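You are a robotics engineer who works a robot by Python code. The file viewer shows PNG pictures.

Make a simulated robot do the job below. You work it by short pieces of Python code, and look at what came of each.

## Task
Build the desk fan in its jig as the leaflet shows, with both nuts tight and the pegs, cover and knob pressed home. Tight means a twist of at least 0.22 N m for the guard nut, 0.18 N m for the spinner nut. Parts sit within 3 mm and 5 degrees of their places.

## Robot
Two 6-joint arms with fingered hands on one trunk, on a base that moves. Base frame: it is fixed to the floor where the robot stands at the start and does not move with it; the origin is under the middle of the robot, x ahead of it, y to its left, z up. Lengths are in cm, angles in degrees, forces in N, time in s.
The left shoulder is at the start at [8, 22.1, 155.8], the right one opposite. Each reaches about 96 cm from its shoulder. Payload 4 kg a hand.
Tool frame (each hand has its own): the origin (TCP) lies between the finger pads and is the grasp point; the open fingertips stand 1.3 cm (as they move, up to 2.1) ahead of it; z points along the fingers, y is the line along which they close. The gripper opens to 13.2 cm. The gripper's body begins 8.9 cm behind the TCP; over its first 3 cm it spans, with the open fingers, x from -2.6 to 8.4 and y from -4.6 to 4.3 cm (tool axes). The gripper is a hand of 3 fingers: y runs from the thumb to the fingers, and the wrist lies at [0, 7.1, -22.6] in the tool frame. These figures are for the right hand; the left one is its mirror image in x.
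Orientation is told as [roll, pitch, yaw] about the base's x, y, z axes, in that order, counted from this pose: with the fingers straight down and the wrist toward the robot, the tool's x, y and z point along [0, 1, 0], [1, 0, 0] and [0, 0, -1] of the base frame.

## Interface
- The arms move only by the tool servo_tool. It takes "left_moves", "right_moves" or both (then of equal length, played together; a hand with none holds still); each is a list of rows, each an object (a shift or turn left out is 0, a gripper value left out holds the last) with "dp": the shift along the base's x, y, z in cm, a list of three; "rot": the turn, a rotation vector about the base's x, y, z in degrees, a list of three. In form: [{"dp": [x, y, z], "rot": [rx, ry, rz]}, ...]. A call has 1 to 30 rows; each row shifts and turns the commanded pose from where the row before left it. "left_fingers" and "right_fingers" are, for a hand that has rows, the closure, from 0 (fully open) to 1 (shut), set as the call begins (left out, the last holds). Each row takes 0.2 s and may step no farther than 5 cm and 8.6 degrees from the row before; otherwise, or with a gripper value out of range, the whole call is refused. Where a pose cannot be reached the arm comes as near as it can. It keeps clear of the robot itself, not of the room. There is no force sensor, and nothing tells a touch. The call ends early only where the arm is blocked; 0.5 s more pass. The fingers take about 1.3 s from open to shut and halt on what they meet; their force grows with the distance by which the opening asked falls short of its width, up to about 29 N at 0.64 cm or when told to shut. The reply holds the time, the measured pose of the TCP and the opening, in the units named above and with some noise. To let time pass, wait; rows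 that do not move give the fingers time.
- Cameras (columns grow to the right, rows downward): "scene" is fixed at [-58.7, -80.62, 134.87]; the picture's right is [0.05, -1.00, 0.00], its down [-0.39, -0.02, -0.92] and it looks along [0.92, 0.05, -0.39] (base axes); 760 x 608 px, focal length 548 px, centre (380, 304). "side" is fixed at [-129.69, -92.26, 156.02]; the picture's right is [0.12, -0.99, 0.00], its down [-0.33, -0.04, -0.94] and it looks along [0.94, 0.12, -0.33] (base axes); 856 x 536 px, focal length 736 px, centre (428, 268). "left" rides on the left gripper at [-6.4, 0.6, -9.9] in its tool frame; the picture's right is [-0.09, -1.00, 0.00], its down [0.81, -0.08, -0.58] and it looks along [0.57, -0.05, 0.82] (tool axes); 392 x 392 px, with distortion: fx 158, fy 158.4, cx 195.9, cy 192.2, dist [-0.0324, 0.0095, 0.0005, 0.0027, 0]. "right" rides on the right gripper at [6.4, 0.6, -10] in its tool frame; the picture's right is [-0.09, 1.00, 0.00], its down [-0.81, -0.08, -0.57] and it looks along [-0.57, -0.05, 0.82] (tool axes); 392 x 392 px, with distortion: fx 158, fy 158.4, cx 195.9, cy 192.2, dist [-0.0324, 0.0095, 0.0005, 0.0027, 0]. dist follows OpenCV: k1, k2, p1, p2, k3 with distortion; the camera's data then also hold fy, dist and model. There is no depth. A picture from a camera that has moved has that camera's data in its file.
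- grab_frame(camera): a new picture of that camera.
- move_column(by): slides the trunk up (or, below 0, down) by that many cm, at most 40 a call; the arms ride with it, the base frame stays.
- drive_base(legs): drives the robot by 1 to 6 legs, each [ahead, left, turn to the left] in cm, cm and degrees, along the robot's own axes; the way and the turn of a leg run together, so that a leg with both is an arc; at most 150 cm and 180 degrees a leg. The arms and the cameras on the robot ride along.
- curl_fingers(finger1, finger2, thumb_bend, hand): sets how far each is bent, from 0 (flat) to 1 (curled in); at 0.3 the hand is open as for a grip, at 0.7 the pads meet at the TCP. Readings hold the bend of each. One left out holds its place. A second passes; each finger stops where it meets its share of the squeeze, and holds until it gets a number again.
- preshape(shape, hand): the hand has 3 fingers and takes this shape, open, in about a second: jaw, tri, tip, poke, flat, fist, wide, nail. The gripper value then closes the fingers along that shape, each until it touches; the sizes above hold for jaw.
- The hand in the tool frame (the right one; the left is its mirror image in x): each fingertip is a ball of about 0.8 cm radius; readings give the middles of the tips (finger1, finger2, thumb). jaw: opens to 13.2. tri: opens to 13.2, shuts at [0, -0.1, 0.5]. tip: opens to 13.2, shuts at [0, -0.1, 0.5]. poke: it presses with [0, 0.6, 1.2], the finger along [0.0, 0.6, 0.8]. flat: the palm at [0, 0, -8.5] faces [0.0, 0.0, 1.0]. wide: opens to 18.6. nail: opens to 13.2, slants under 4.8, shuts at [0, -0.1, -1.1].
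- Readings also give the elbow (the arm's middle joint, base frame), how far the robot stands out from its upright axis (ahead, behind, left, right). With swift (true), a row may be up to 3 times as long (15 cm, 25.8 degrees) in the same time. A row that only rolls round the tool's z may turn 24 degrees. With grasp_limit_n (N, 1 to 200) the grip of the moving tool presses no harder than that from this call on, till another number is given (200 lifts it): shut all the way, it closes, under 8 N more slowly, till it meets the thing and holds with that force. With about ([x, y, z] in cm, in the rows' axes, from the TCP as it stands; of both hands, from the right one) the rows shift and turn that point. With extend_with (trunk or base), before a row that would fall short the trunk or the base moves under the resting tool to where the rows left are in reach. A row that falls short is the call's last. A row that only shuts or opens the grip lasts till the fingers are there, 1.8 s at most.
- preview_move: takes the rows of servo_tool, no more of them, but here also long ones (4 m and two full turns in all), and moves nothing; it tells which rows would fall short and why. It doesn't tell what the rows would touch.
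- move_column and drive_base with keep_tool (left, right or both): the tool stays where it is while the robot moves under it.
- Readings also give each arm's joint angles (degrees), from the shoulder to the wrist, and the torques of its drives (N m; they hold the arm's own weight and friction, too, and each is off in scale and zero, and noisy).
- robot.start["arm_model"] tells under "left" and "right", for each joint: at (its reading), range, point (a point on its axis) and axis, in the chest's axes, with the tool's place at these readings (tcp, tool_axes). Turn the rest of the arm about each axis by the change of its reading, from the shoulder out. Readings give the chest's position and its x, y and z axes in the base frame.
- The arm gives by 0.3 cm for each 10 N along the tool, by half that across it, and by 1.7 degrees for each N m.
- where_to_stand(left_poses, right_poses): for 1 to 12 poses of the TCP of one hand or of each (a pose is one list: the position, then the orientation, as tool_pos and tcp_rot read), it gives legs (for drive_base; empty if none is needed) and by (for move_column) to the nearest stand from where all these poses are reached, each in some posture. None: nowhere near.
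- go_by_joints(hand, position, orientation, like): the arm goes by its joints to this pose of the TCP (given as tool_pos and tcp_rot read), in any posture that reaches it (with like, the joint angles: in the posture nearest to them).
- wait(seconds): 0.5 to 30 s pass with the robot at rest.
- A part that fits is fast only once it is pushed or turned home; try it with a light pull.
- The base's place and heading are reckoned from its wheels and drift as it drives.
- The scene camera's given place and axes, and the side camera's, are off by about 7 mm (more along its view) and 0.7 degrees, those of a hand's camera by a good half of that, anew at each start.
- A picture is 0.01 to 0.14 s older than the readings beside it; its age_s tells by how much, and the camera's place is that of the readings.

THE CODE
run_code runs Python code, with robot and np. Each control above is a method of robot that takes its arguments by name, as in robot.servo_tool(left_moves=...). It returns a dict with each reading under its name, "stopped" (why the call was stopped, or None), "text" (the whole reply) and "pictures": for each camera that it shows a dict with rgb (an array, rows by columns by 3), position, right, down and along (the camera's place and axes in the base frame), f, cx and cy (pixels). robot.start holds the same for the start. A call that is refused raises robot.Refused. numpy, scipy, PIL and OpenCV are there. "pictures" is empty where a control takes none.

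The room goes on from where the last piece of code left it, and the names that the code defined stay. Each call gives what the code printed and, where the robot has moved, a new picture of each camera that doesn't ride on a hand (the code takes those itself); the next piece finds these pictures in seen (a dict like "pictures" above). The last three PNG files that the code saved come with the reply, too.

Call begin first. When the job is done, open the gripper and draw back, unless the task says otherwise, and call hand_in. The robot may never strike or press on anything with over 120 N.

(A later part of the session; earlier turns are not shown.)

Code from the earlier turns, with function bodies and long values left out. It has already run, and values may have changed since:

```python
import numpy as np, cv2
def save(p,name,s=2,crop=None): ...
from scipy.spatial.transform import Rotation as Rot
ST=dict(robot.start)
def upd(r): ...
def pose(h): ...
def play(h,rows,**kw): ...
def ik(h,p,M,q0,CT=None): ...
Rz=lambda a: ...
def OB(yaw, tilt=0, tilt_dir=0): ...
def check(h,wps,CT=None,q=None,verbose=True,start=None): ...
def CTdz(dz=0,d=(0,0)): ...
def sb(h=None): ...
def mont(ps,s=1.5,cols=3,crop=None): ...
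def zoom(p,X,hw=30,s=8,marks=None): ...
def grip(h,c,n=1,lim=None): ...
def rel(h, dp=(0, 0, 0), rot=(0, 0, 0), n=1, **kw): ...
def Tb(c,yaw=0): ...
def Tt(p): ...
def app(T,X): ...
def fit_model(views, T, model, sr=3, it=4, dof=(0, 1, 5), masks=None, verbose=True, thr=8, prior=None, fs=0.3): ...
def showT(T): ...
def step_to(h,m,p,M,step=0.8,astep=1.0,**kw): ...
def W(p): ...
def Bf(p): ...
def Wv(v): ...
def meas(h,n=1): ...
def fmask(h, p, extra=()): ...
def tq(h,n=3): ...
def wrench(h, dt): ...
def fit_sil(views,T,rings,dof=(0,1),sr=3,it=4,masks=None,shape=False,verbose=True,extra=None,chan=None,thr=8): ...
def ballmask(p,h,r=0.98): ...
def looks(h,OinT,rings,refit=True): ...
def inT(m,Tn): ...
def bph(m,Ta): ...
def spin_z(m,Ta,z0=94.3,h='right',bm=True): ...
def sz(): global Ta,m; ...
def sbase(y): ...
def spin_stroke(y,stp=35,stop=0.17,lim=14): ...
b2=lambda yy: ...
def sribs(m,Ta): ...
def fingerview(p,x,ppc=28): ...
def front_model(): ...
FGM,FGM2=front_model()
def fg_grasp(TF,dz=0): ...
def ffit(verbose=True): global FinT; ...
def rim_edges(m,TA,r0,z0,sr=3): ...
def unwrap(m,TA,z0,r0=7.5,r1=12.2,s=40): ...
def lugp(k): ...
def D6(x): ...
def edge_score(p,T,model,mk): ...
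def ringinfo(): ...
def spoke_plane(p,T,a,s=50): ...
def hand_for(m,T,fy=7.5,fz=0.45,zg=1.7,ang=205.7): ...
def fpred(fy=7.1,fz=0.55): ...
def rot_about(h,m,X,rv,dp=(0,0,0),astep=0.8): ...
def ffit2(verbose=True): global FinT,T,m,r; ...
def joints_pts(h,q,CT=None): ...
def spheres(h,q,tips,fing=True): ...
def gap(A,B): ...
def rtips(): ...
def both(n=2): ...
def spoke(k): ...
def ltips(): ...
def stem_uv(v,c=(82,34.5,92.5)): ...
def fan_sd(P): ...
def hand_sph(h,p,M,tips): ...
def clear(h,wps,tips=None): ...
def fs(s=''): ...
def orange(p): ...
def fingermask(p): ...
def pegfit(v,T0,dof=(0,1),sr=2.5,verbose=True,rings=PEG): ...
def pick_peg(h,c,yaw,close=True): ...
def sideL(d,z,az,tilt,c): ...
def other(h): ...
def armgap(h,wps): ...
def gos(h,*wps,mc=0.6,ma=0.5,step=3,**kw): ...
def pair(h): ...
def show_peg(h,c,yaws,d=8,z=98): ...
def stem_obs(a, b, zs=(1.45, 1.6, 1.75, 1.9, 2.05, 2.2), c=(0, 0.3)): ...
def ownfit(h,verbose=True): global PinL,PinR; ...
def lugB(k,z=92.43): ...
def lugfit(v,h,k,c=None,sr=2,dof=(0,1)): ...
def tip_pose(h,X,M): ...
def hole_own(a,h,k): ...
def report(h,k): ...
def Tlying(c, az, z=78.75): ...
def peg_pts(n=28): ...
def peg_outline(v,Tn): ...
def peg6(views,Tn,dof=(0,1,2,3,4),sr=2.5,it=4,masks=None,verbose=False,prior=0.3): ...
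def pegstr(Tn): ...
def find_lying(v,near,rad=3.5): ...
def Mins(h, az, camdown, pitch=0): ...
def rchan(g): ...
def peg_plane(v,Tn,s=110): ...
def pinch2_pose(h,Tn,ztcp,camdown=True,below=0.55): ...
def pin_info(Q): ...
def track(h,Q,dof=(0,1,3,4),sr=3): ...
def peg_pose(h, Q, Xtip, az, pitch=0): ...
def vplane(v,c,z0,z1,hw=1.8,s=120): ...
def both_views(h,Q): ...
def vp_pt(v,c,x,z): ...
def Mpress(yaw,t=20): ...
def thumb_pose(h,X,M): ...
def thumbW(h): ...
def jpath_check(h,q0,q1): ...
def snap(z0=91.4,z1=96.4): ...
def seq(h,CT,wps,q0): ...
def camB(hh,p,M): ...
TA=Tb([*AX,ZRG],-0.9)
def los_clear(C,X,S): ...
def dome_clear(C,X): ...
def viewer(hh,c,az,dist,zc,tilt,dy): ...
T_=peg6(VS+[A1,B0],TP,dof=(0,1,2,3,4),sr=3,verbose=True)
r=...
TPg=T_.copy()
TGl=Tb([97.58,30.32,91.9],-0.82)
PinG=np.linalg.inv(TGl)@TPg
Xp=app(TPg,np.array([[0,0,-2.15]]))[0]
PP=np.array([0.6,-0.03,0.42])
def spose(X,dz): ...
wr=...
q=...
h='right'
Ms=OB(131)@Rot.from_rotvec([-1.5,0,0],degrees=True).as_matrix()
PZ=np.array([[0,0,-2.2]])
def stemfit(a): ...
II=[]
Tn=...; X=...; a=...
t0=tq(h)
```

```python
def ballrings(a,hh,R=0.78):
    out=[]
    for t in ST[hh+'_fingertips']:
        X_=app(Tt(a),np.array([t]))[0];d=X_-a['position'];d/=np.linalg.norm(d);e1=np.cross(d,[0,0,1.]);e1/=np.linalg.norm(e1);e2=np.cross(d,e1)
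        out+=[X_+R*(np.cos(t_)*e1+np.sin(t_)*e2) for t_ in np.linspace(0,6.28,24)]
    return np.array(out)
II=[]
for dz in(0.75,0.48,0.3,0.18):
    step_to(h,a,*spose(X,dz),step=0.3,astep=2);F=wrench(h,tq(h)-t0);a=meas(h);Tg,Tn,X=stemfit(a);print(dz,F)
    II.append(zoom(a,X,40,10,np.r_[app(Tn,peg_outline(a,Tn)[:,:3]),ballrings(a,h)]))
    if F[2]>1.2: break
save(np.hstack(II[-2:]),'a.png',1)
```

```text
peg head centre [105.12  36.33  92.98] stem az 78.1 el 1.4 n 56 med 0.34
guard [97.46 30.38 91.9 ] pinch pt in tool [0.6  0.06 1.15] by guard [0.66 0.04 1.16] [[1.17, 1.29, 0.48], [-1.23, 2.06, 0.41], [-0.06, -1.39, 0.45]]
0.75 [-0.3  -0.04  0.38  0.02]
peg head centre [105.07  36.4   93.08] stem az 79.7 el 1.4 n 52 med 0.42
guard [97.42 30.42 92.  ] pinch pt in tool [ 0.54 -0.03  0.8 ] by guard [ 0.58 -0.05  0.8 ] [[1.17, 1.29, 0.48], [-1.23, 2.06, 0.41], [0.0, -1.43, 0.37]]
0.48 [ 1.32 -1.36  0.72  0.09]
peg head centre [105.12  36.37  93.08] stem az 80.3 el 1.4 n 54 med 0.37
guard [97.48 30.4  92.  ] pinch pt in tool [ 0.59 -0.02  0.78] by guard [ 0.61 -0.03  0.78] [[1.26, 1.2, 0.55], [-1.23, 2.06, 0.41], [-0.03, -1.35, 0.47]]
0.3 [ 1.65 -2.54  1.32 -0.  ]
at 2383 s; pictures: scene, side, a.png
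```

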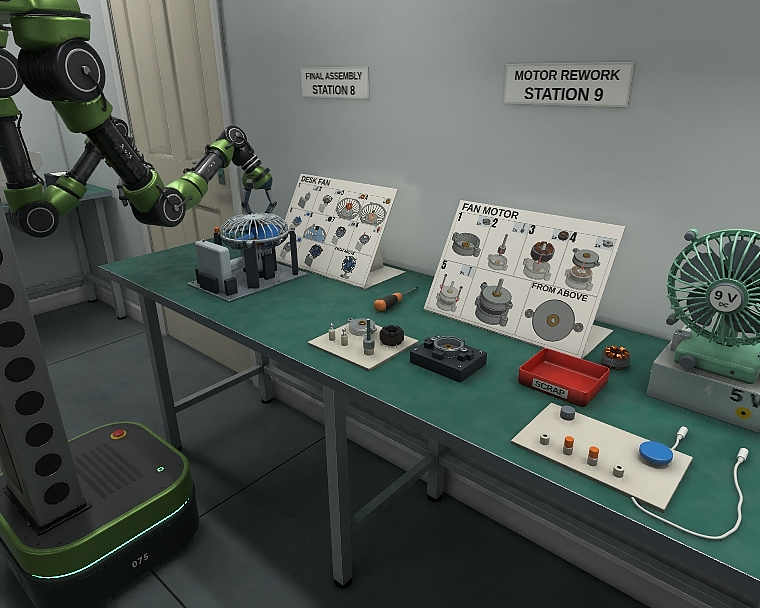

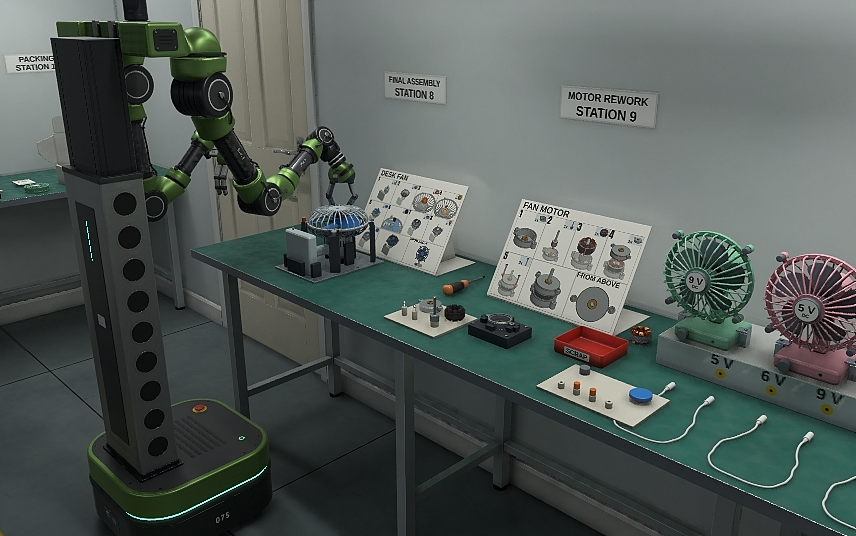

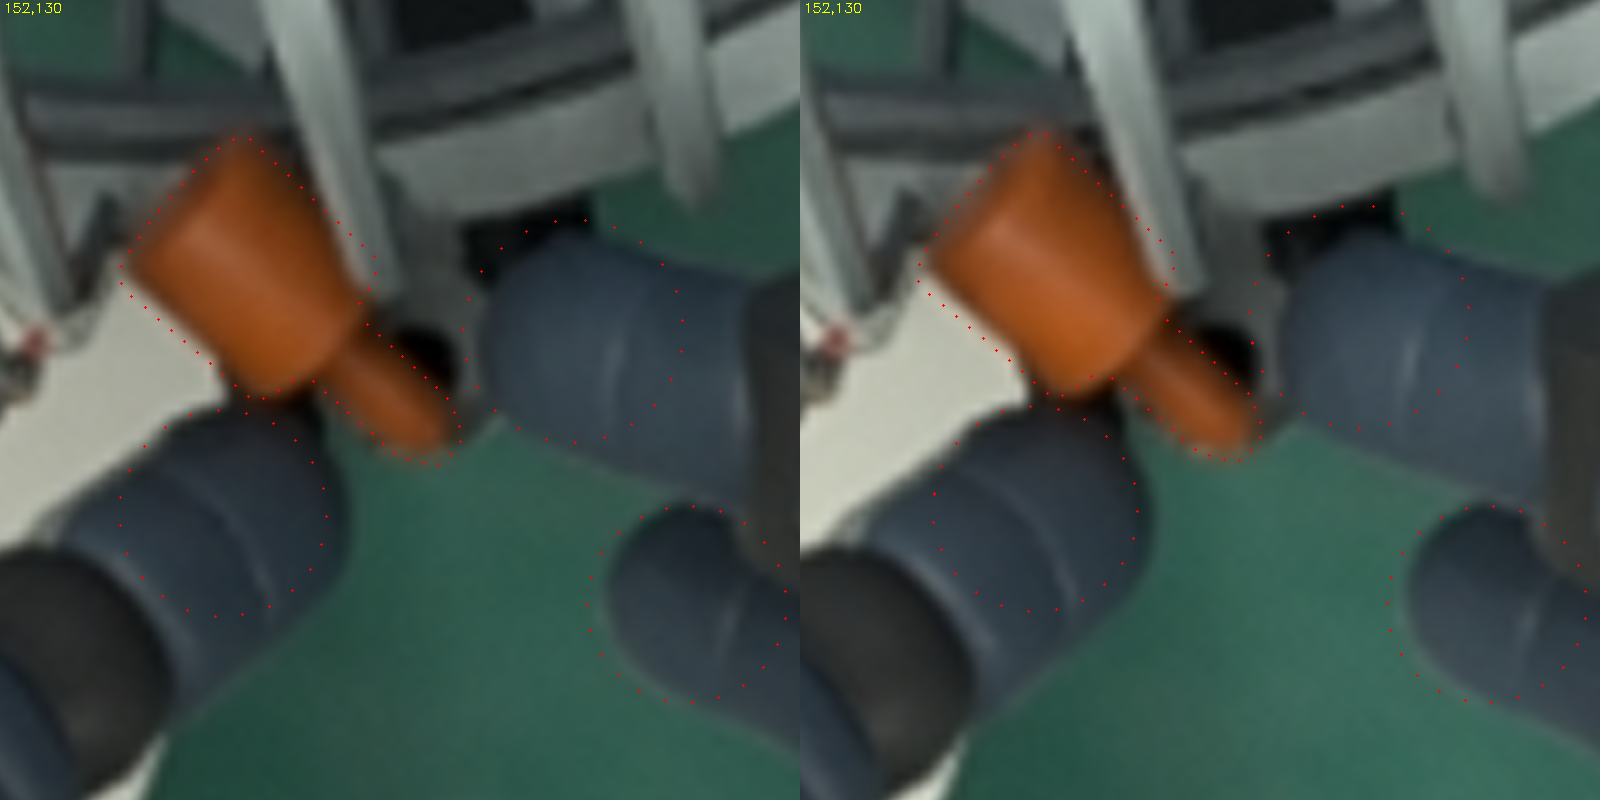

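```python
ax_=np.array([np.cos(np.radians(79)),np.sin(np.radians(79)),0])
play(h,[{'dp':[0,0,0.25]}],grasp_limit_n=3)
rot_about(h,meas(h),X+[0,0,0.45],Wv(-3*ax_),dp=Wv(-0.1*ax_)) if False else None
m=meas(h);Xc=m['tp']+m['tM']@PP;Rr=Rot.from_rotvec(Wv(-3*ax_),degrees=True).as_matrix();M1=Rr@m['tM']
step_to(h,m,Xc+Wv(-0.1*ax_)-M1@PP,M1,step=0.3,astep=1.5)
t0=tq(h)
upd(robot.curl_fingers(finger1=0.695,thumb_bend=0.678,hand='right'))
II=[]
for i in range(3):
    a=meas(h);Tg,Tn,X=stemfit(a);F=wrench(h,tq(h)-t0);print(F);II.append(zoom(a,X,40,10,np.r_[app(Tn,peg_outline(a,Tn)[:,:3]),ballrings(a,h)]))
    if F[2]>1.0 or i==2: break
    rel(h,(0,0,-0.14))
save(np.hstack([II[0],II[-1]]),'a.png',1)
```

```text
peg head centre [104.99  36.31  93.11] stem az 72.4 el 1.4 n 54 med 0.3
guard [97.51 30.32 92.03] pinch pt in tool [ 0.49 -0.1   1.15] by guard [ 0.53 -0.01  1.15] [[1.25, 1.0, 0.49], [-1.23, 2.06, 0.41], [0.04, -1.39, 0.44]]
[-0.2   0.06  0.25 -0.05]
code28:18: RuntimeWarning: invalid value encountered in cast
  ok&=~mk[np.clip(uv[:,1].astype(int),0,H-1),np.clip(uv[:,0].astype(int),0,Wd-1)]
peg head centre [105.    36.34  93.14] stem az 73.8 el 1.4 n 52 med 0.38
guard [97.51 30.37 92.06] pinch pt in tool [ 0.5  -0.14  0.98] by guard [ 0.52 -0.07  0.98] [[1.25, 1.0, 0.49], [-1.23, 2.06, 0.41], [0.04, -1.39, 0.44]]
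[-0.06 -0.06  0.47  0.  ]
peg head centre [105.15  36.37  93.09] stem az 81.2 el 1.4 n 49 med 0.3
guard [97.46 30.45 92.01] pinch pt in tool [ 0.51 -0.12  0.96] by guard [ 0.52 -0.05  0.96] [[1.25, 1.0, 0.49], [-1.23, 2.06, 0.41], [0.03, -1.3, 0.36]]
[-0.21 -0.07  3.1  -0.04]
at 2396 s; pictures: scene, side, a.png
```

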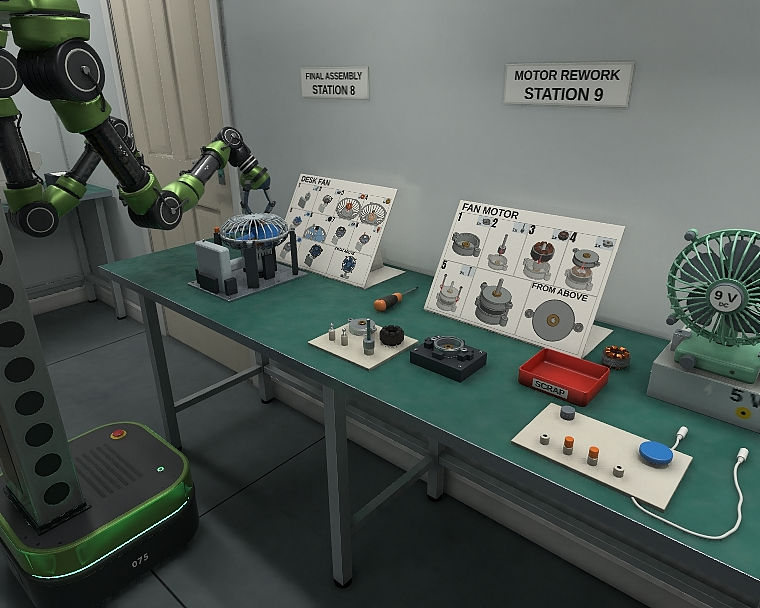

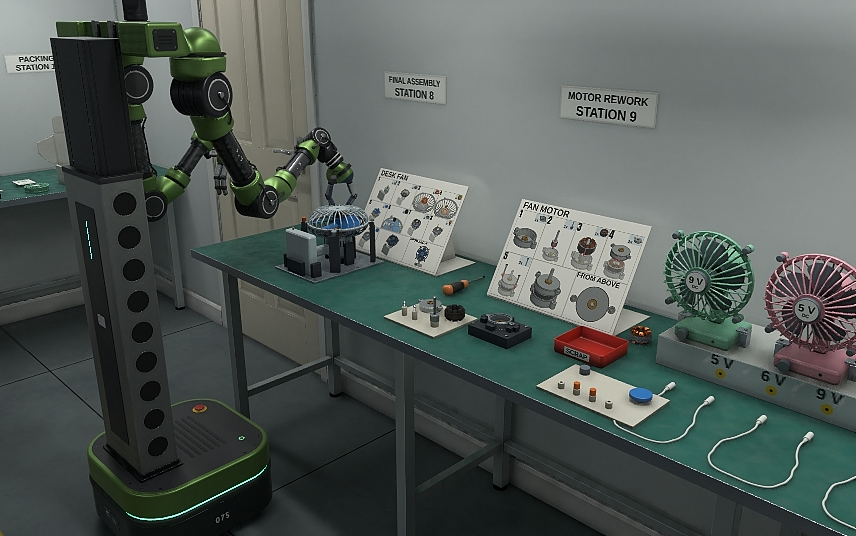

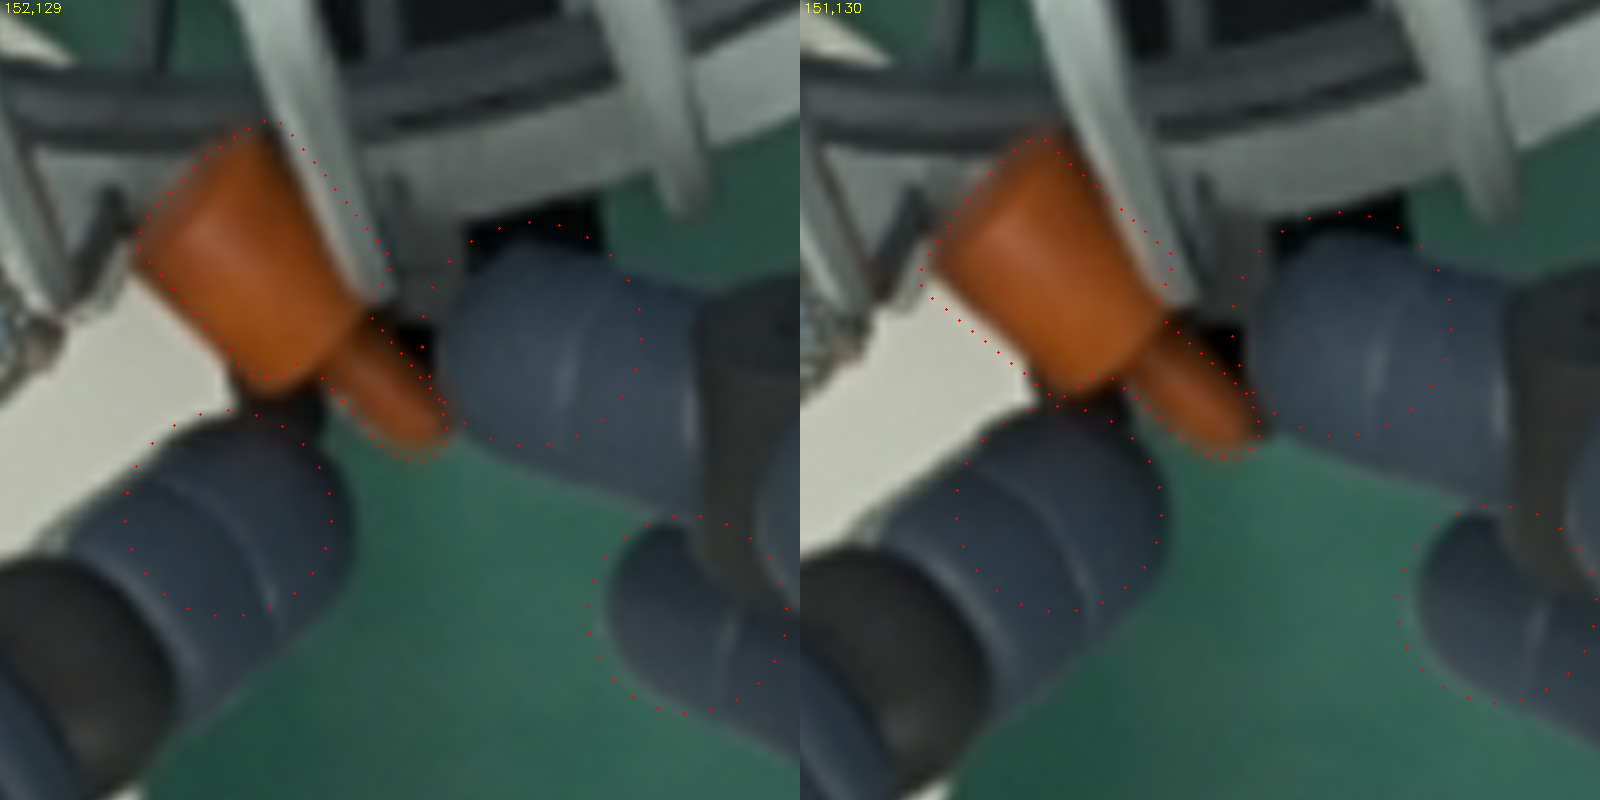

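```python
sb(h);grip('left',0.8)
cs=Bf(X)[:2];ok=[]
for az in(-100,-92,-84):
  for dist in(15,17,19):
    for zc in(93.5,95):
      for tilt,dy in[(75,0),(75,25),(60,25),(85,25),(75,-20),(60,40),(75,40)]:
        w_=viewer('left',cs,az,dist,zc,tilt,dy);q,e,mg=ik('left',*w_,[-6,31,0,56,73,-66,-155])
        if e>0.05 or mg<4: continue
        S=spheres('left',q,ST['left_fingertips']);g=gap(spheres('right',ST['right_joint angles'],ST['right_fingertips']),S);B=np.array([Bf(x) for x in S[:,:3]]);cf=(fan_sd(B)-S[:,3]).min()
        if g>1 and cf>1: ok.append((az,dist,zc,tilt,dy,round(mg),round(g,1),round(cf,1)))
for o in ok: print(*o)
```

```text
right t 2395.6 B [105.58   38.374  93.987] rpy [ -2.      0.8   131.293] open 1.14 q [ -17.8   23.9   94.6  -36.3  -96.2 -124.2]
-100 15 93.5 60 40 62 1.9 2.3
-100 15 93.5 75 40 61 1.8 2.7
-100 15 95 60 40 60 1.9 2.3
-100 15 95 75 40 59 1.6 2.7
-100 17 93.5 75 25 14 1.6 3.0
-100 17 93.5 60 25 27 1.1 2.5
-100 17 93.5 60 40 58 3.0 2.4
-100 17 93.5 75 40 54 3.0 3.3
-100 17 95 75 25 18 1.7 3.4
-100 17 95 85 25 5 2.3 4.3
-100 17 95 60 40 58 3.0 2.7
-100 17 95 75 40 56 3.0 3.8
-100 19 93.5 75 25 11 3.2 5.0
-100 19 93.5 60 25 24 2.9 4.5
-100 19 93.5 60 40 54 4.4 3.5
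-100 19 93.5 75 40 47 4.6 4.2
-100 19 95 75 25 15 3.3 5.0
-100 19 95 60 25 26 2.7 4.5
-100 19 95 60 40 54 4.3 3.5
-100 19 95 75 40 49 4.7 4.3
-92 15 93.5 60 40 58 1.3 2.9
-92 15 93.5 75 40 57 1.1 4.1
-92 15 95 60 40 56 1.3 3.4
-92 15 95 75 40 55 1.1 4.1
-92 17 93.5 85 25 14 1.6 4.9
-92 17 93.5 60 40 57 2.4 3.0
-92 17 93.5 75 40 56 2.4 4.0
-92 17 95 75 25 37 1.1 4.2
-92 17 95 85 25 21 1.8 5.2
-92 17 95 60 40 55 2.3 3.6
-92 17 95 75 40 54 2.5 4.6
-92 19 93.5 75 25 29 2.6 6.1
-92 19 93.5 60 25 40 2.3 5.2
-92 19 93.5 85 25 10 3.3 6.9
-92 19 93.5 60 40 56 3.8 4.5
-92 19 93.5 75 40 55 3.9 5.1
-92 19 95 75 25 32 2.8 6.1
-92 19 95 60 25 42 2.0 5.6
-92 19 95 85 25 17 3.4 6.9
-92 19 95 60 40 54 3.7 4.5
-92 19 95 75 40 53 4.1 5.2
-84 17 93.5 85 25 53 1.1 5.7
-84 17 93.5 60 40 53 1.8 3.8
-84 17 93.5 75 40 52 1.7 4.9
-84 17 95 85 25 51 1.3 6.3
-84 17 95 60 40 51 1.7 4.3
-84 17 95 75 40 50 1.9 5.5
-84 19 93.5 75 25 50 2.0 6.1
-84 19 93.5 60 25 51 1.9 5.0
-84 19 93.5 85 25 41 2.8 7.4
-84 19 93.5 60 40 52 3.2 5.4
-84 19 93.5 75 40 50 3.4 5.9
-84 19 95 75 25 48 2.2 6.8
-84 19 95 60 25 49 1.5 5.5
-84 19 95 85 25 47 2.9 7.7
-84 19 95 60 40 50 3.0 5.4
-84 19 95 75 40 48 3.6 6.3
at 2398 s; pictures: scene, side
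```

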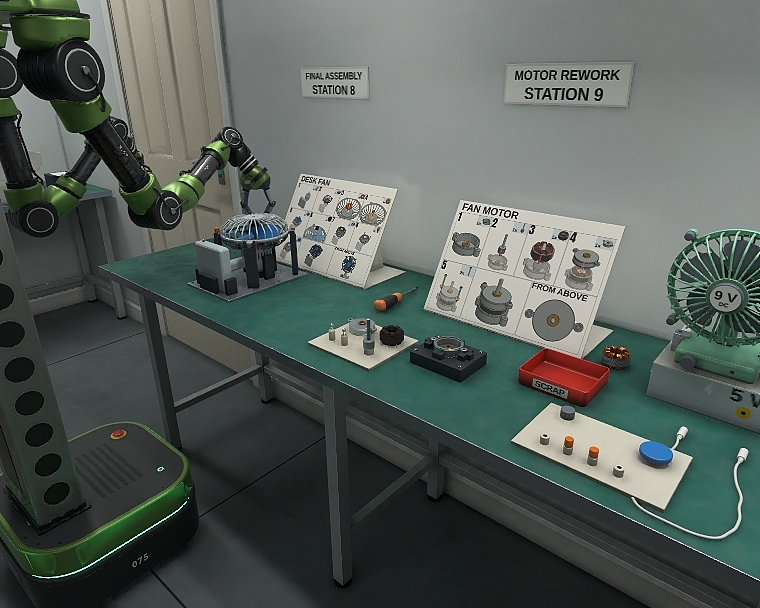

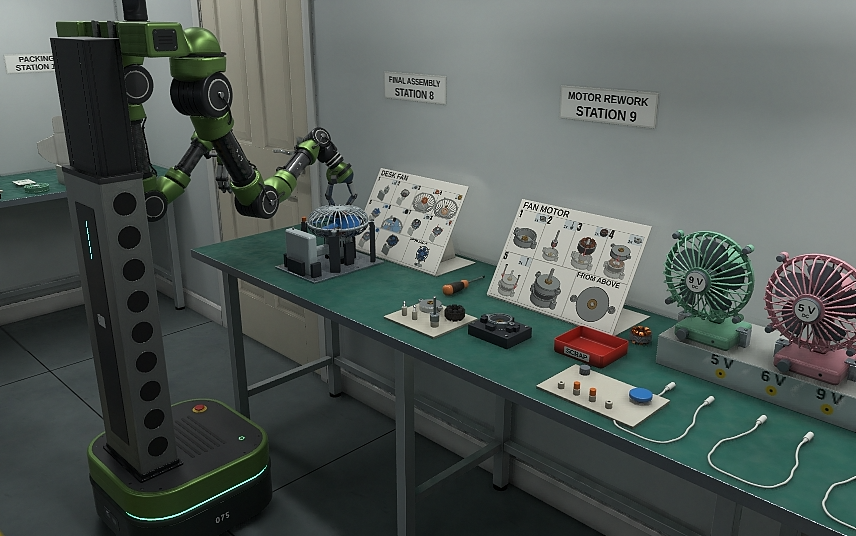

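```python
upd(robot.curl_fingers(finger2=0.47,hand='right'));print(ST['right_fingertips'])
VL=viewer('left',cs,-100,17.5,93.5,62,38);print(Bf(VL[0]))
gos('left',(VL[0]+Wv([-3,9,0]),VL[1]),VL,astep=6)
a,b=pair('right')
save(np.hstack([vplane(b,cs,91,96.5,hw=3.6,s=130),zoom(a,X,40,10)[:715]]),'a.png',1);print(wrench(h,tq(h)-t0))
```

```text
[[1.25, 1.0, 0.49], [-1.22, 3.11, 0.6], [-0.02, -1.24, 0.43]]
[113.795  44.409  94.471]
[ 0.18  0.11  2.79 -0.  ]
at 2405 s; pictures: scene, side, a.png
```

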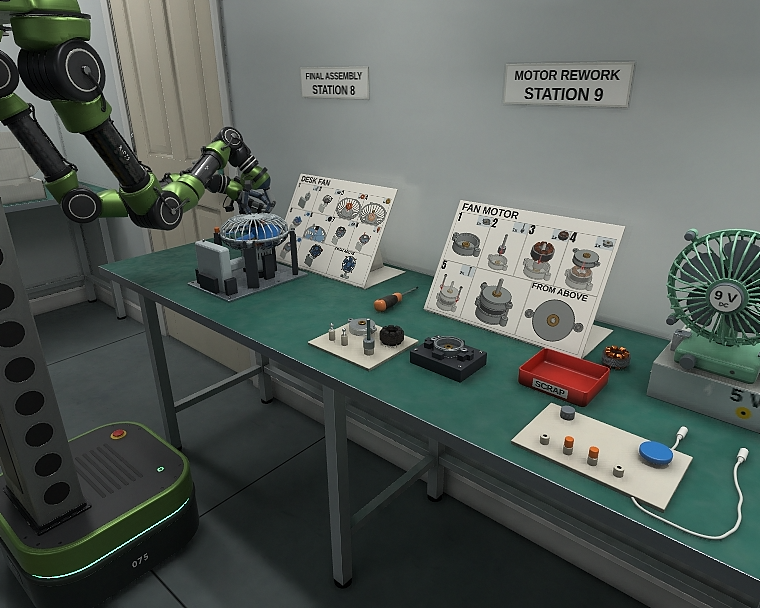

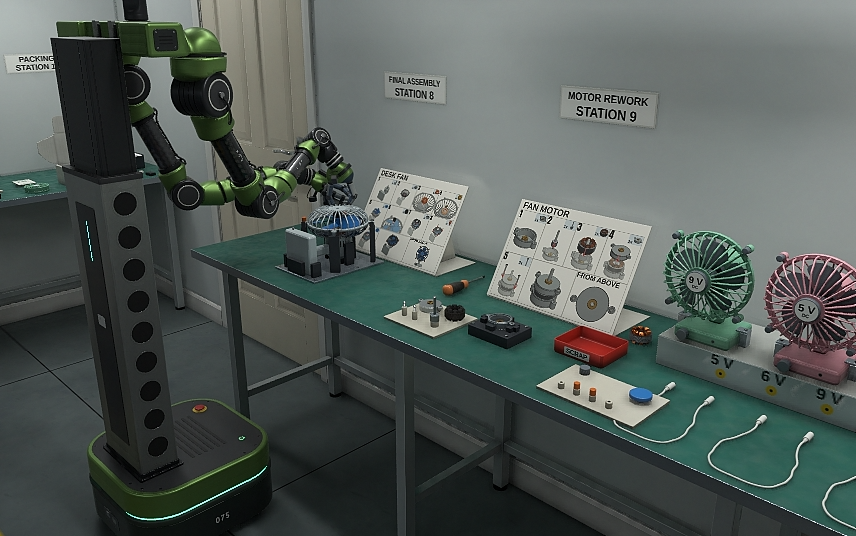

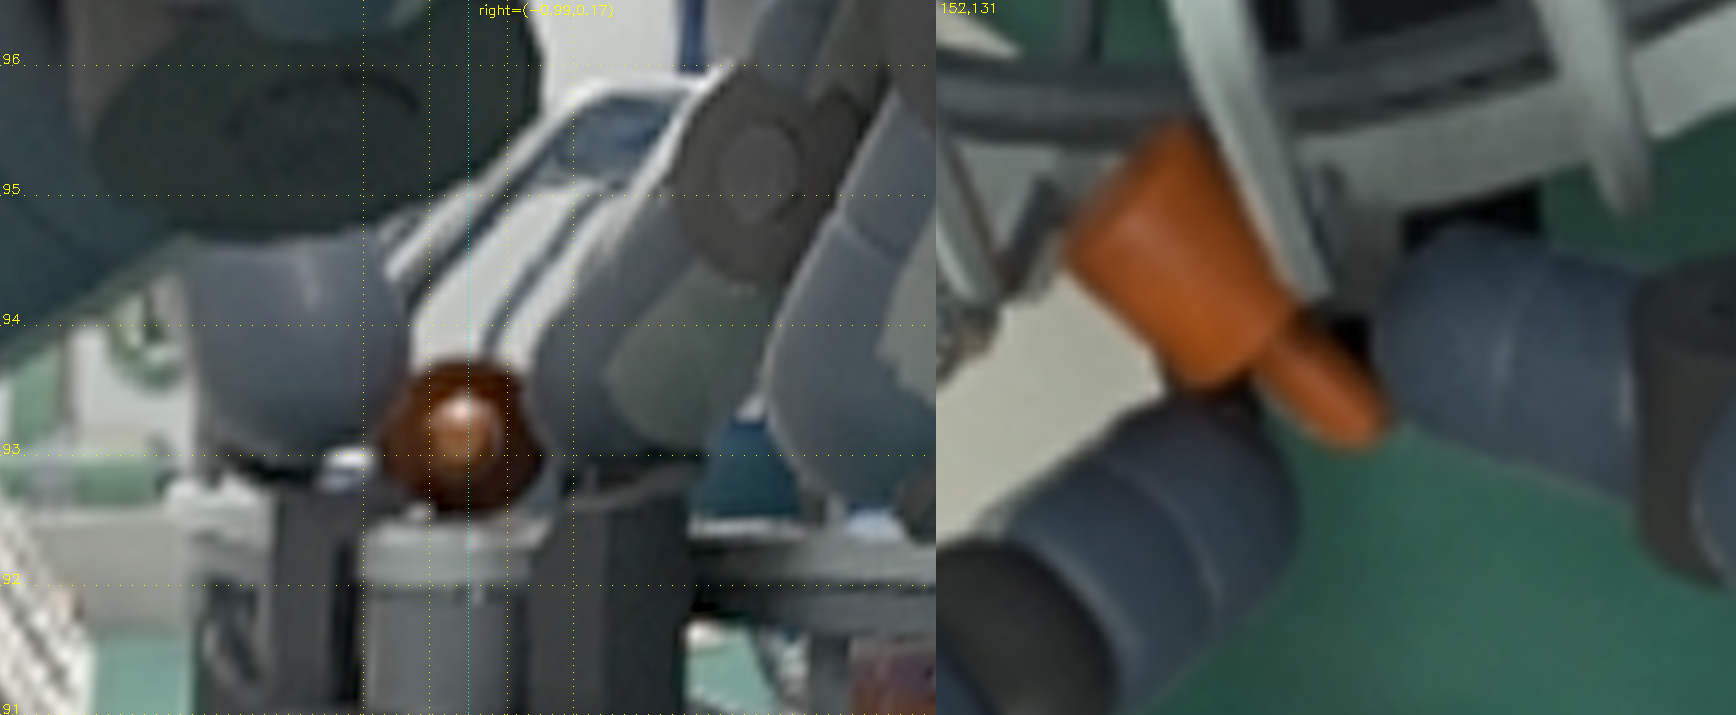

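```python
rel(h,(0,0,0.6),n=2)
a=meas(h);Tg,Tn,X=stemfit(a)
# lug frame from own camera: origin lug top centre, x radial, y tangential
def lugT(Tg,k=0):
    T=Tg@np.block([[Rz(45+90*k),np.zeros((3,1))],[np.zeros((1,3)),np.ones((1,1))]]);T[:3,3]=app(Tg,np.array([lugp(k)]))[0];return T
TL=lugT(Tg);TLi=np.linalg.inv(TL);print(lugp(0),'head',app(TLi@Tg@PinG,np.array([[0,0,-0.635],[0,0,-2.7]])).round(2))
BI=np.array([-0.08,0.17,0])
print('balls',app(TLi@Tt(a),np.array(ST['right_fingertips'])+BI).round(2))
SPK=app(np.linalg.inv(lugT(np.eye(4))),np.vstack([np.array([np.interp(np.linspace(0,30,120),np.arange(31),c_) for c_ in spoke(j).T]).T for j in range(-4,5)]))
def obst(P):
    d1=np.linalg.norm(P[:,None]-SPK[None],axis=2).min(1)-0.17
    r_=np.hypot(P[:,0]+10.96,P[:,1]);d2=np.hypot(np.maximum(abs(r_-9.5)-0.35,0),np.maximum(P[:,2],0))
    d3=np.hypot(np.maximum(np.hypot(P[:,0],P[:,1])-0.81,0),np.maximum(P[:,2],0))
    ty=abs(P[:,1]);pr=np.array([[0.85,-1],[0.85,0.05],[1.25,0.42],[1.45,0.42],[1.45,-1]]);Q_=np.c_[ty,P[:,2]];d4=np.full(len(P),9.)
    for a_,b_ in zip(pr[:-1],pr[1:]):
        s_=np.clip((Q_-a_)@(b_-a_)/((b_-a_)@(b_-a_)),0,1);d4=np.minimum(d4,np.linalg.norm(Q_-a_-s_[:,None]*(b_-a_),axis=1))
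    d4=np.hypot(d4,np.maximum(abs(P[:,0]-0.08)-0.68,0));return np.c_[d1,np.minimum(d2,d3),d4]
def Msw(yaw,t=5): return OB(yaw)@Rot.from_rotvec([-t,0,0],degrees=True).as_matrix()
F1=np.array([1.2,0.85,0.47])
def swpose(f,yaw,t=7): M=Msw(yaw,t);return app(TL,np.array([f]))[0]-M@(F1+BI),M
for f,yaw,ty in[((-0.85,0.95,1.1),122,-3.0),((-0.7,0.72,1.0),122,-3.0),((-0.42,0.45,0.92),116,-3.0),((-0.1,0.15,0.9),106,-2.2),((0.22,-0.12,0.9),97,-2.2),((0.22,-0.12,0.9),97,-0.95)]:
    p,M=swpose(f,yaw);T_=np.eye(4);T_[:3,:3]=M;T_[:3,3]=p;out=[]
    for t,sg in((F1,1),(np.array([0,ty,0.4]),-1)):
        P=app(TLi@T_,np.array([t+BI+s*np.array([0,sg*0.72,-0.69]) for s in np.linspace(0,3,7)]));out.append((P[0].round(2).tolist(),(obst(P)-0.8).min(0).round(2).tolist()))
    print(yaw,out,ik(h,p,M,ST['right_joint angles'])[2].round(0))
```

```text
peg head centre [104.94  36.35  93.12] stem az 73.5 el 1.4 n 50 med 0.3
guard [97.42 30.38 92.04] pinch pt in tool [ 0.43 -0.12  1.37] by guard [ 0.47 -0.05  1.37] [[1.25, 1.0, 0.49], [-1.23, 4.61, 0.46], [0.06, -1.34, 0.36]]
[np.float64(7.742819253992695), np.float64(7.742819253992694), 0.45] head [[-1.37 -1.02  0.63]
 [ 0.35  0.12  0.68]]
balls [[-0.73  1.11  1.51]
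 [ 1.94  4.58  1.58]
 [ 0.33 -1.29  1.71]]
122 [([-0.85, 0.95, 1.1], [0.15, 0.34, -0.02]), ([-0.5, -3.05, 0.7], [0.54, 0.46, 0.82])] 11.0
122 [([-0.7, 0.72, 1.0], [0.07, 0.22, -0.01]), ([-0.35, -3.28, 0.6], [0.8, 0.59, 1.04])] 12.0
116 [([-0.42, 0.45, 0.92], [0.15, 0.12, 0.11]), ([-0.49, -3.56, 0.52], [0.66, 0.51, 1.32])] 10.0
106 [([-0.1, 0.15, 0.9], [0.39, 0.1, 0.3]), ([-0.49, -3.09, 0.6], [0.25, 0.42, 0.85])] 6.0
97 [([0.22, -0.12, 0.9], [0.7, 0.1, 0.32]), ([-0.67, -3.26, 0.6], [-0.09, 0.32, 1.02])] 2.0
97 [([0.22, -0.12, 0.9], [0.7, 0.1, 0.32]), ([0.08, -2.27, 0.75], [0.36, 0.81, 0.09])] 2.0
at 2407 s; pictures: scene, side
```

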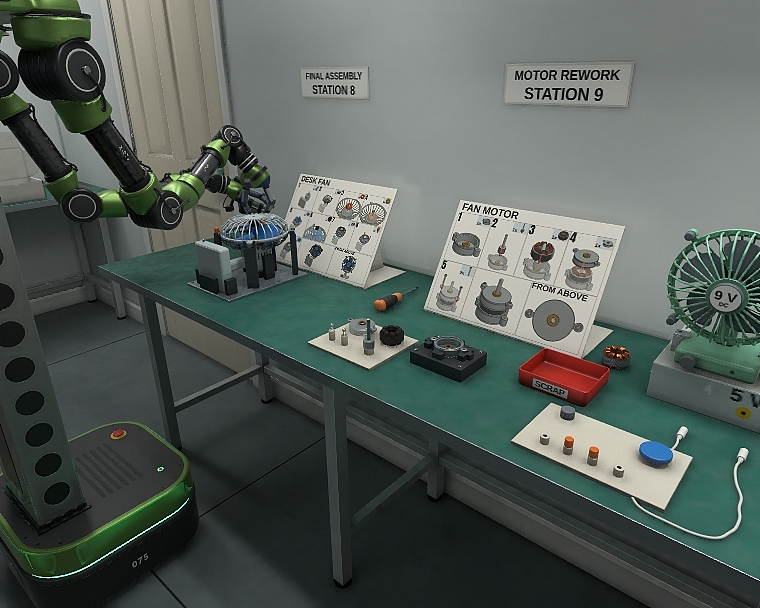

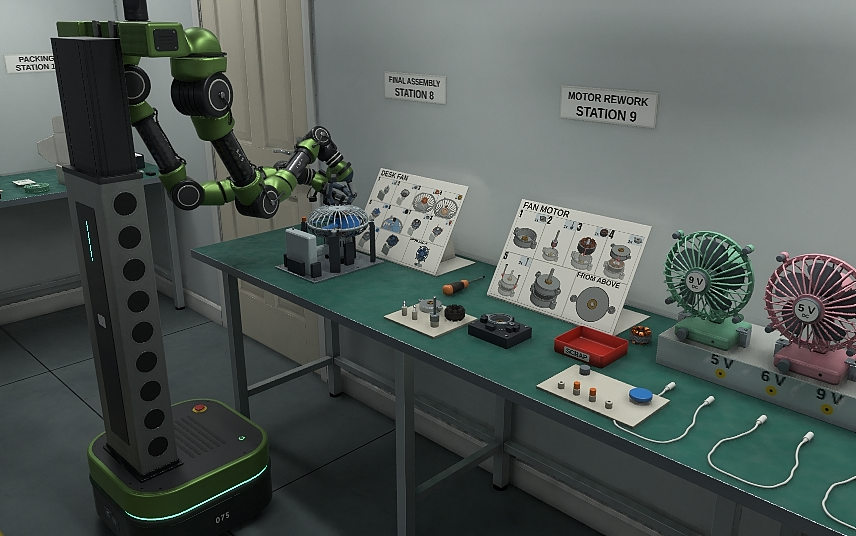

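```python
for dz in(2,4,6): print(dz,ik(h,*swpose((0.22,-0.12,0.9),97),ST['right_joint angles'],CTdz(dz))[::2],ik('left',*pose('left'),ST['left_joint angles'],CTdz(dz))[2],ik(h,W([100,53,80]),Msw(131),ST['right_joint angles'],CTdz(dz))[2])
rel(h,(0,0,1.5),n=2)
upd(robot.move_column(by=3.5,keep_tool='both'));sb()
upd(robot.curl_fingers(finger1=0.70,thumb_bend=0.57,hand='right'));print(ST['right_fingertips'])
def relug(a):
    global TL,TLi
    Tg=fit_model([a],TA,FGM2,sr=2.5,dof=(0,1,2,5),masks=[fmask('right',a)],verbose=False);TL=lugT(Tg);TLi=np.linalg.inv(TL)
    print('balls',app(TLi@Tt(a),np.array(ST['right_fingertips'])+BI)[[0,2]].round(2).tolist());return Tg
a=meas(h);relug(a);w_=swpose((-0.8,0.95,2.4),122);print('gap',armgap(h,[w_]))
if armgap(h,[w_])>0.5:
    step_to(h,a,*w_,step=0.5,astep=3);a=meas(h);relug(a);t0=tq(h)
    step_to(h,a,*swpose((-0.8,0.95,1.5),122),step=0.4,astep=3);a,b=pair(h);relug(a);print(wrench(h,tq(h)-t0))
    save(np.hstack([vplane(b,cs,91,96.5,hw=3.6,s=130),zoom(a,TL[:3,3],40,10)[:715]]),'a.png',1)
```

```text
2 (array([ -11.255,   31.712,    0.   ,   78.963,  -35.127, -109.504,  -98.258]), np.float64(5.496449056612946)) 57.037080494345574 29.293213768517447
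4 (array([ -11.257,   30.966,    0.   ,   76.799,  -34.577, -107.116,  -96.505]), np.float64(7.8838254268414545)) 56.64609564320715 32.21619966289404
6 (array([ -11.259,   30.376,    0.   ,   74.397,  -34.097, -104.647,  -94.749]), np.float64(10.353325268849801)) 56.1132836678124 35.27840178759655
left t 2408.9 B [113.694  44.507  94.567] rpy [  61.8      4.2   -154.307] open 2.65 q [ -15.8   14.8   82.8    8.   -25.9 -120.6]
right t 2408.9 B [105.654  38.319  95.917] rpy [ -1.8     0.6   131.293] open 1.18 q [ -17.8   23.2   94.   -36.1  -95.3 -123.5]
[[1.2, 0.8, 0.49], [-1.23, 4.61, 0.46], [-0.03, -1.87, 0.3]]
balls [[-0.7, 0.92, 3.06], [0.39, -2.21, 3.25]]
gap 2.0422039121832696
balls [[-0.79, 0.91, 2.41], [-0.49, -3.25, 1.96]]
balls [[-0.79, 0.89, 1.46], [-0.46, -3.27, 1.02]]
[ 0.21 -0.15 -0.38  0.  ]
at 2418 s; pictures: scene, side, a.png
```

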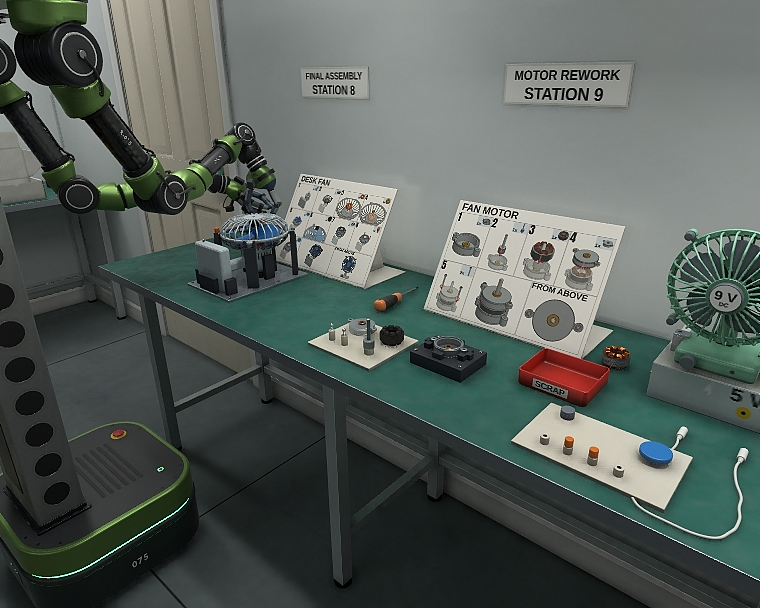

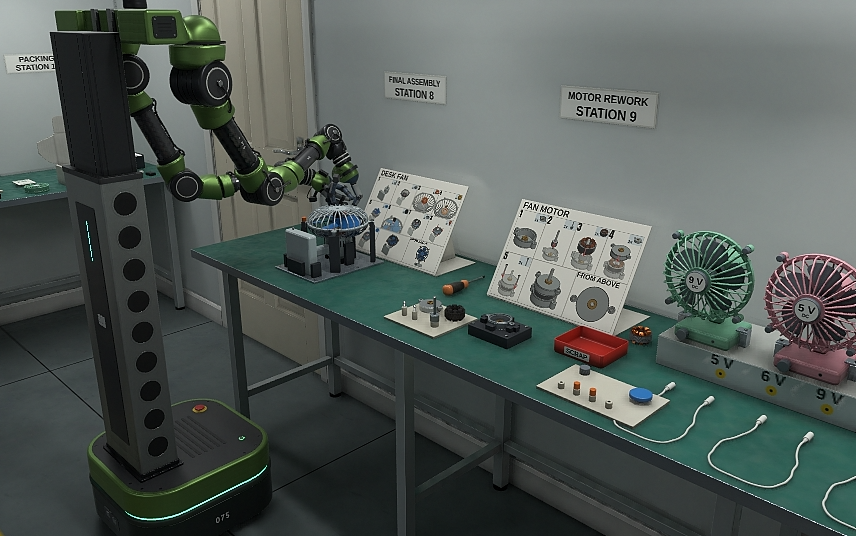

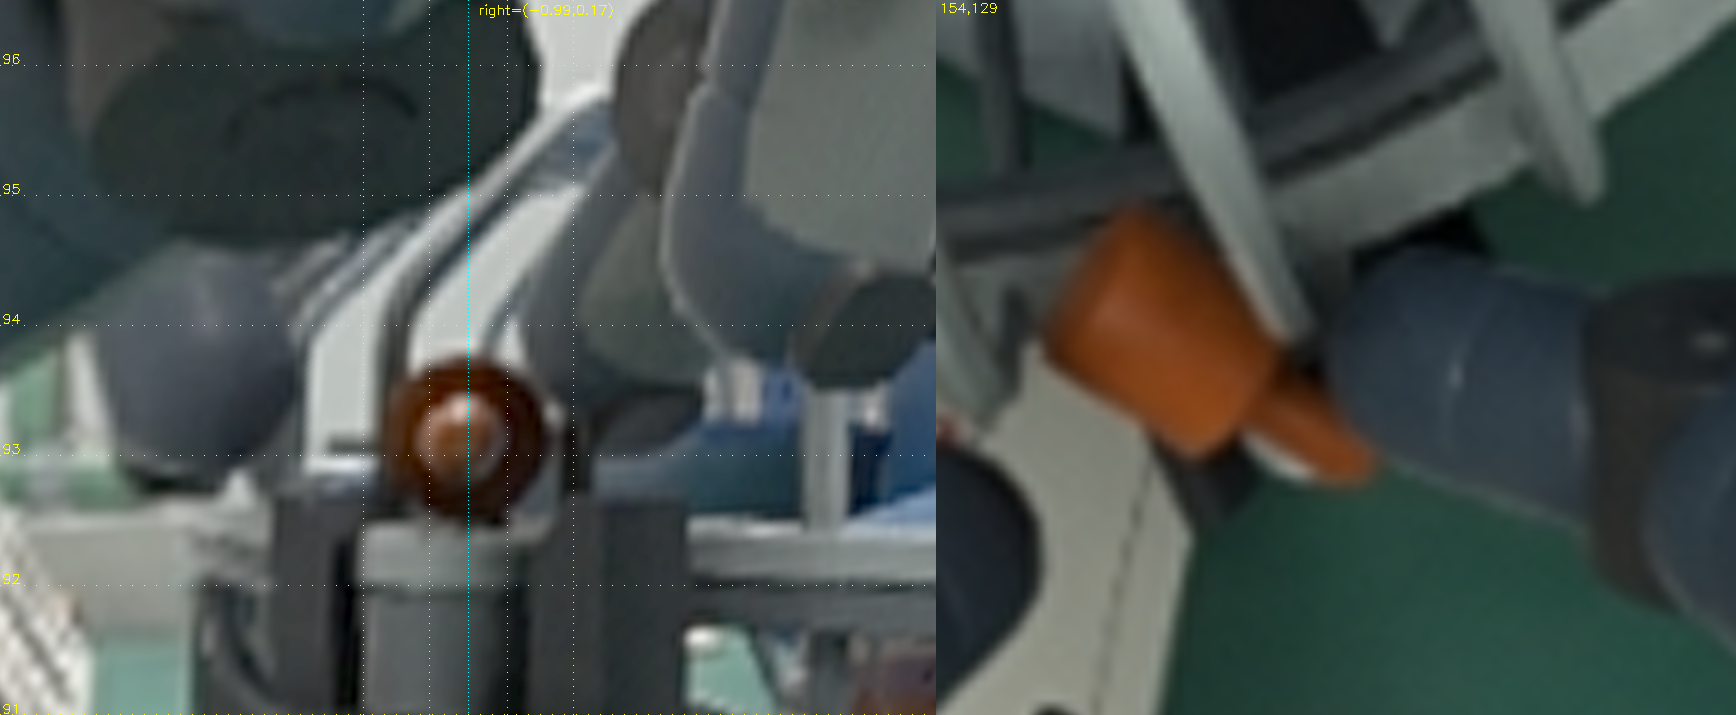

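```python
def Msw(yaw,t=7,ty=0): return OB(yaw)@Rot.from_rotvec([-t,ty,0],degrees=True).as_matrix()
def swpose(f,yaw,t=7,ty=0): M=Msw(yaw,t,ty);return app(TL,np.array([f]))[0]-M@(F1+BI),M
def swcheck(f,yaw,t,tyy,ty):
    p,M=swpose(f,yaw,t,tyy);T_=np.eye(4);T_[:3,:3]=M;T_[:3,3]=p;out=[]
    for t_,sg in((F1,1),(np.array([0,ty,0.38]),-1)):
        P=app(TLi@T_,np.array([t_+BI+s*np.array([0,sg*0.72,-0.69]) for s in np.linspace(0,3,7)]));out.append((P[0].round(2).tolist(),(obst(P)-0.8).min(0).round(2).tolist()))
    print(yaw,out,ik(h,p,M,ST['right_joint angles'])[2].round(0))
for tyy in(-8,8):
    swcheck((0.22,-0.2,1.0),97,14,tyy,-1.6);swcheck((0.22,-0.2,1.0),97,14,tyy,-0.95)
II=[]
def pegL(a):
    global PinL_
    Tn=peg6([a],TL@PinL_,dof=(0,2,4),sr=3,masks=[ballmask(a,'right',0.85)]);PinL_=TLi@Tn;P=app(PinL_,np.array([[0,0,-0.635],[0,0,-2.7]]));d=P[1]-P[0];print('peg',P.round(2).tolist(),'dir',np.degrees(np.arctan2(d[1],d[0])).round(1));return Tn
PinL_=np.linalg.inv(lugT(np.eye(4)))@PinG
for f in[(-0.76,0.85,1.17),(-0.62,0.62,1.08),(-0.48,0.45,1.05)]:
    step_to(h,a,*swpose(f,121),step=0.15,astep=2);F=wrench(h,tq(h,2)-t0);a,b=pair(h);relug(a);print(F)
    II.append(np.vstack([vplane(b,cs,91.8,95.3,hw=2.5,s=110),zoom(a,TL[:3,3],25,11)]))
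    if F[2]>2.5: break
save(np.hstack(II),'a.png',1)
```

```text
97 [([0.22, -0.2, 1.0], [0.71, 0.2, 0.34]), ([-0.28, -2.86, 0.66], [-0.19, 0.56, 0.63])] 9.0
97 [([0.22, -0.2, 1.0], [0.71, 0.2, 0.34]), ([0.1, -2.35, 0.82], [-0.02, 0.83, 0.19])] 9.0
97 [([0.22, -0.2, 1.0], [0.71, 0.2, 0.34]), ([-0.3, -2.8, 0.33], [0.11, 0.4, 0.55])] 3.0
97 [([0.22, -0.2, 1.0], [0.71, 0.2, 0.34]), ([0.09, -2.3, 0.49], [0.27, 0.69, 0.05])] 3.0
balls [[-0.79, 0.88, 1.14], [-0.48, -3.28, 0.73]]
[ 0.07 -0.14 -0.33 -0.03]
balls [[-0.58, 0.52, 0.89], [-0.42, -3.64, 0.55]]
[ 0.03 -0.04 -1.06 -0.06]
balls [[-0.36, 0.44, 0.83], [-0.15, -3.72, 0.48]]
[ 0.11 -0.03 -0.6   0.01]
at 2425 s; pictures: scene, side, a.png
```

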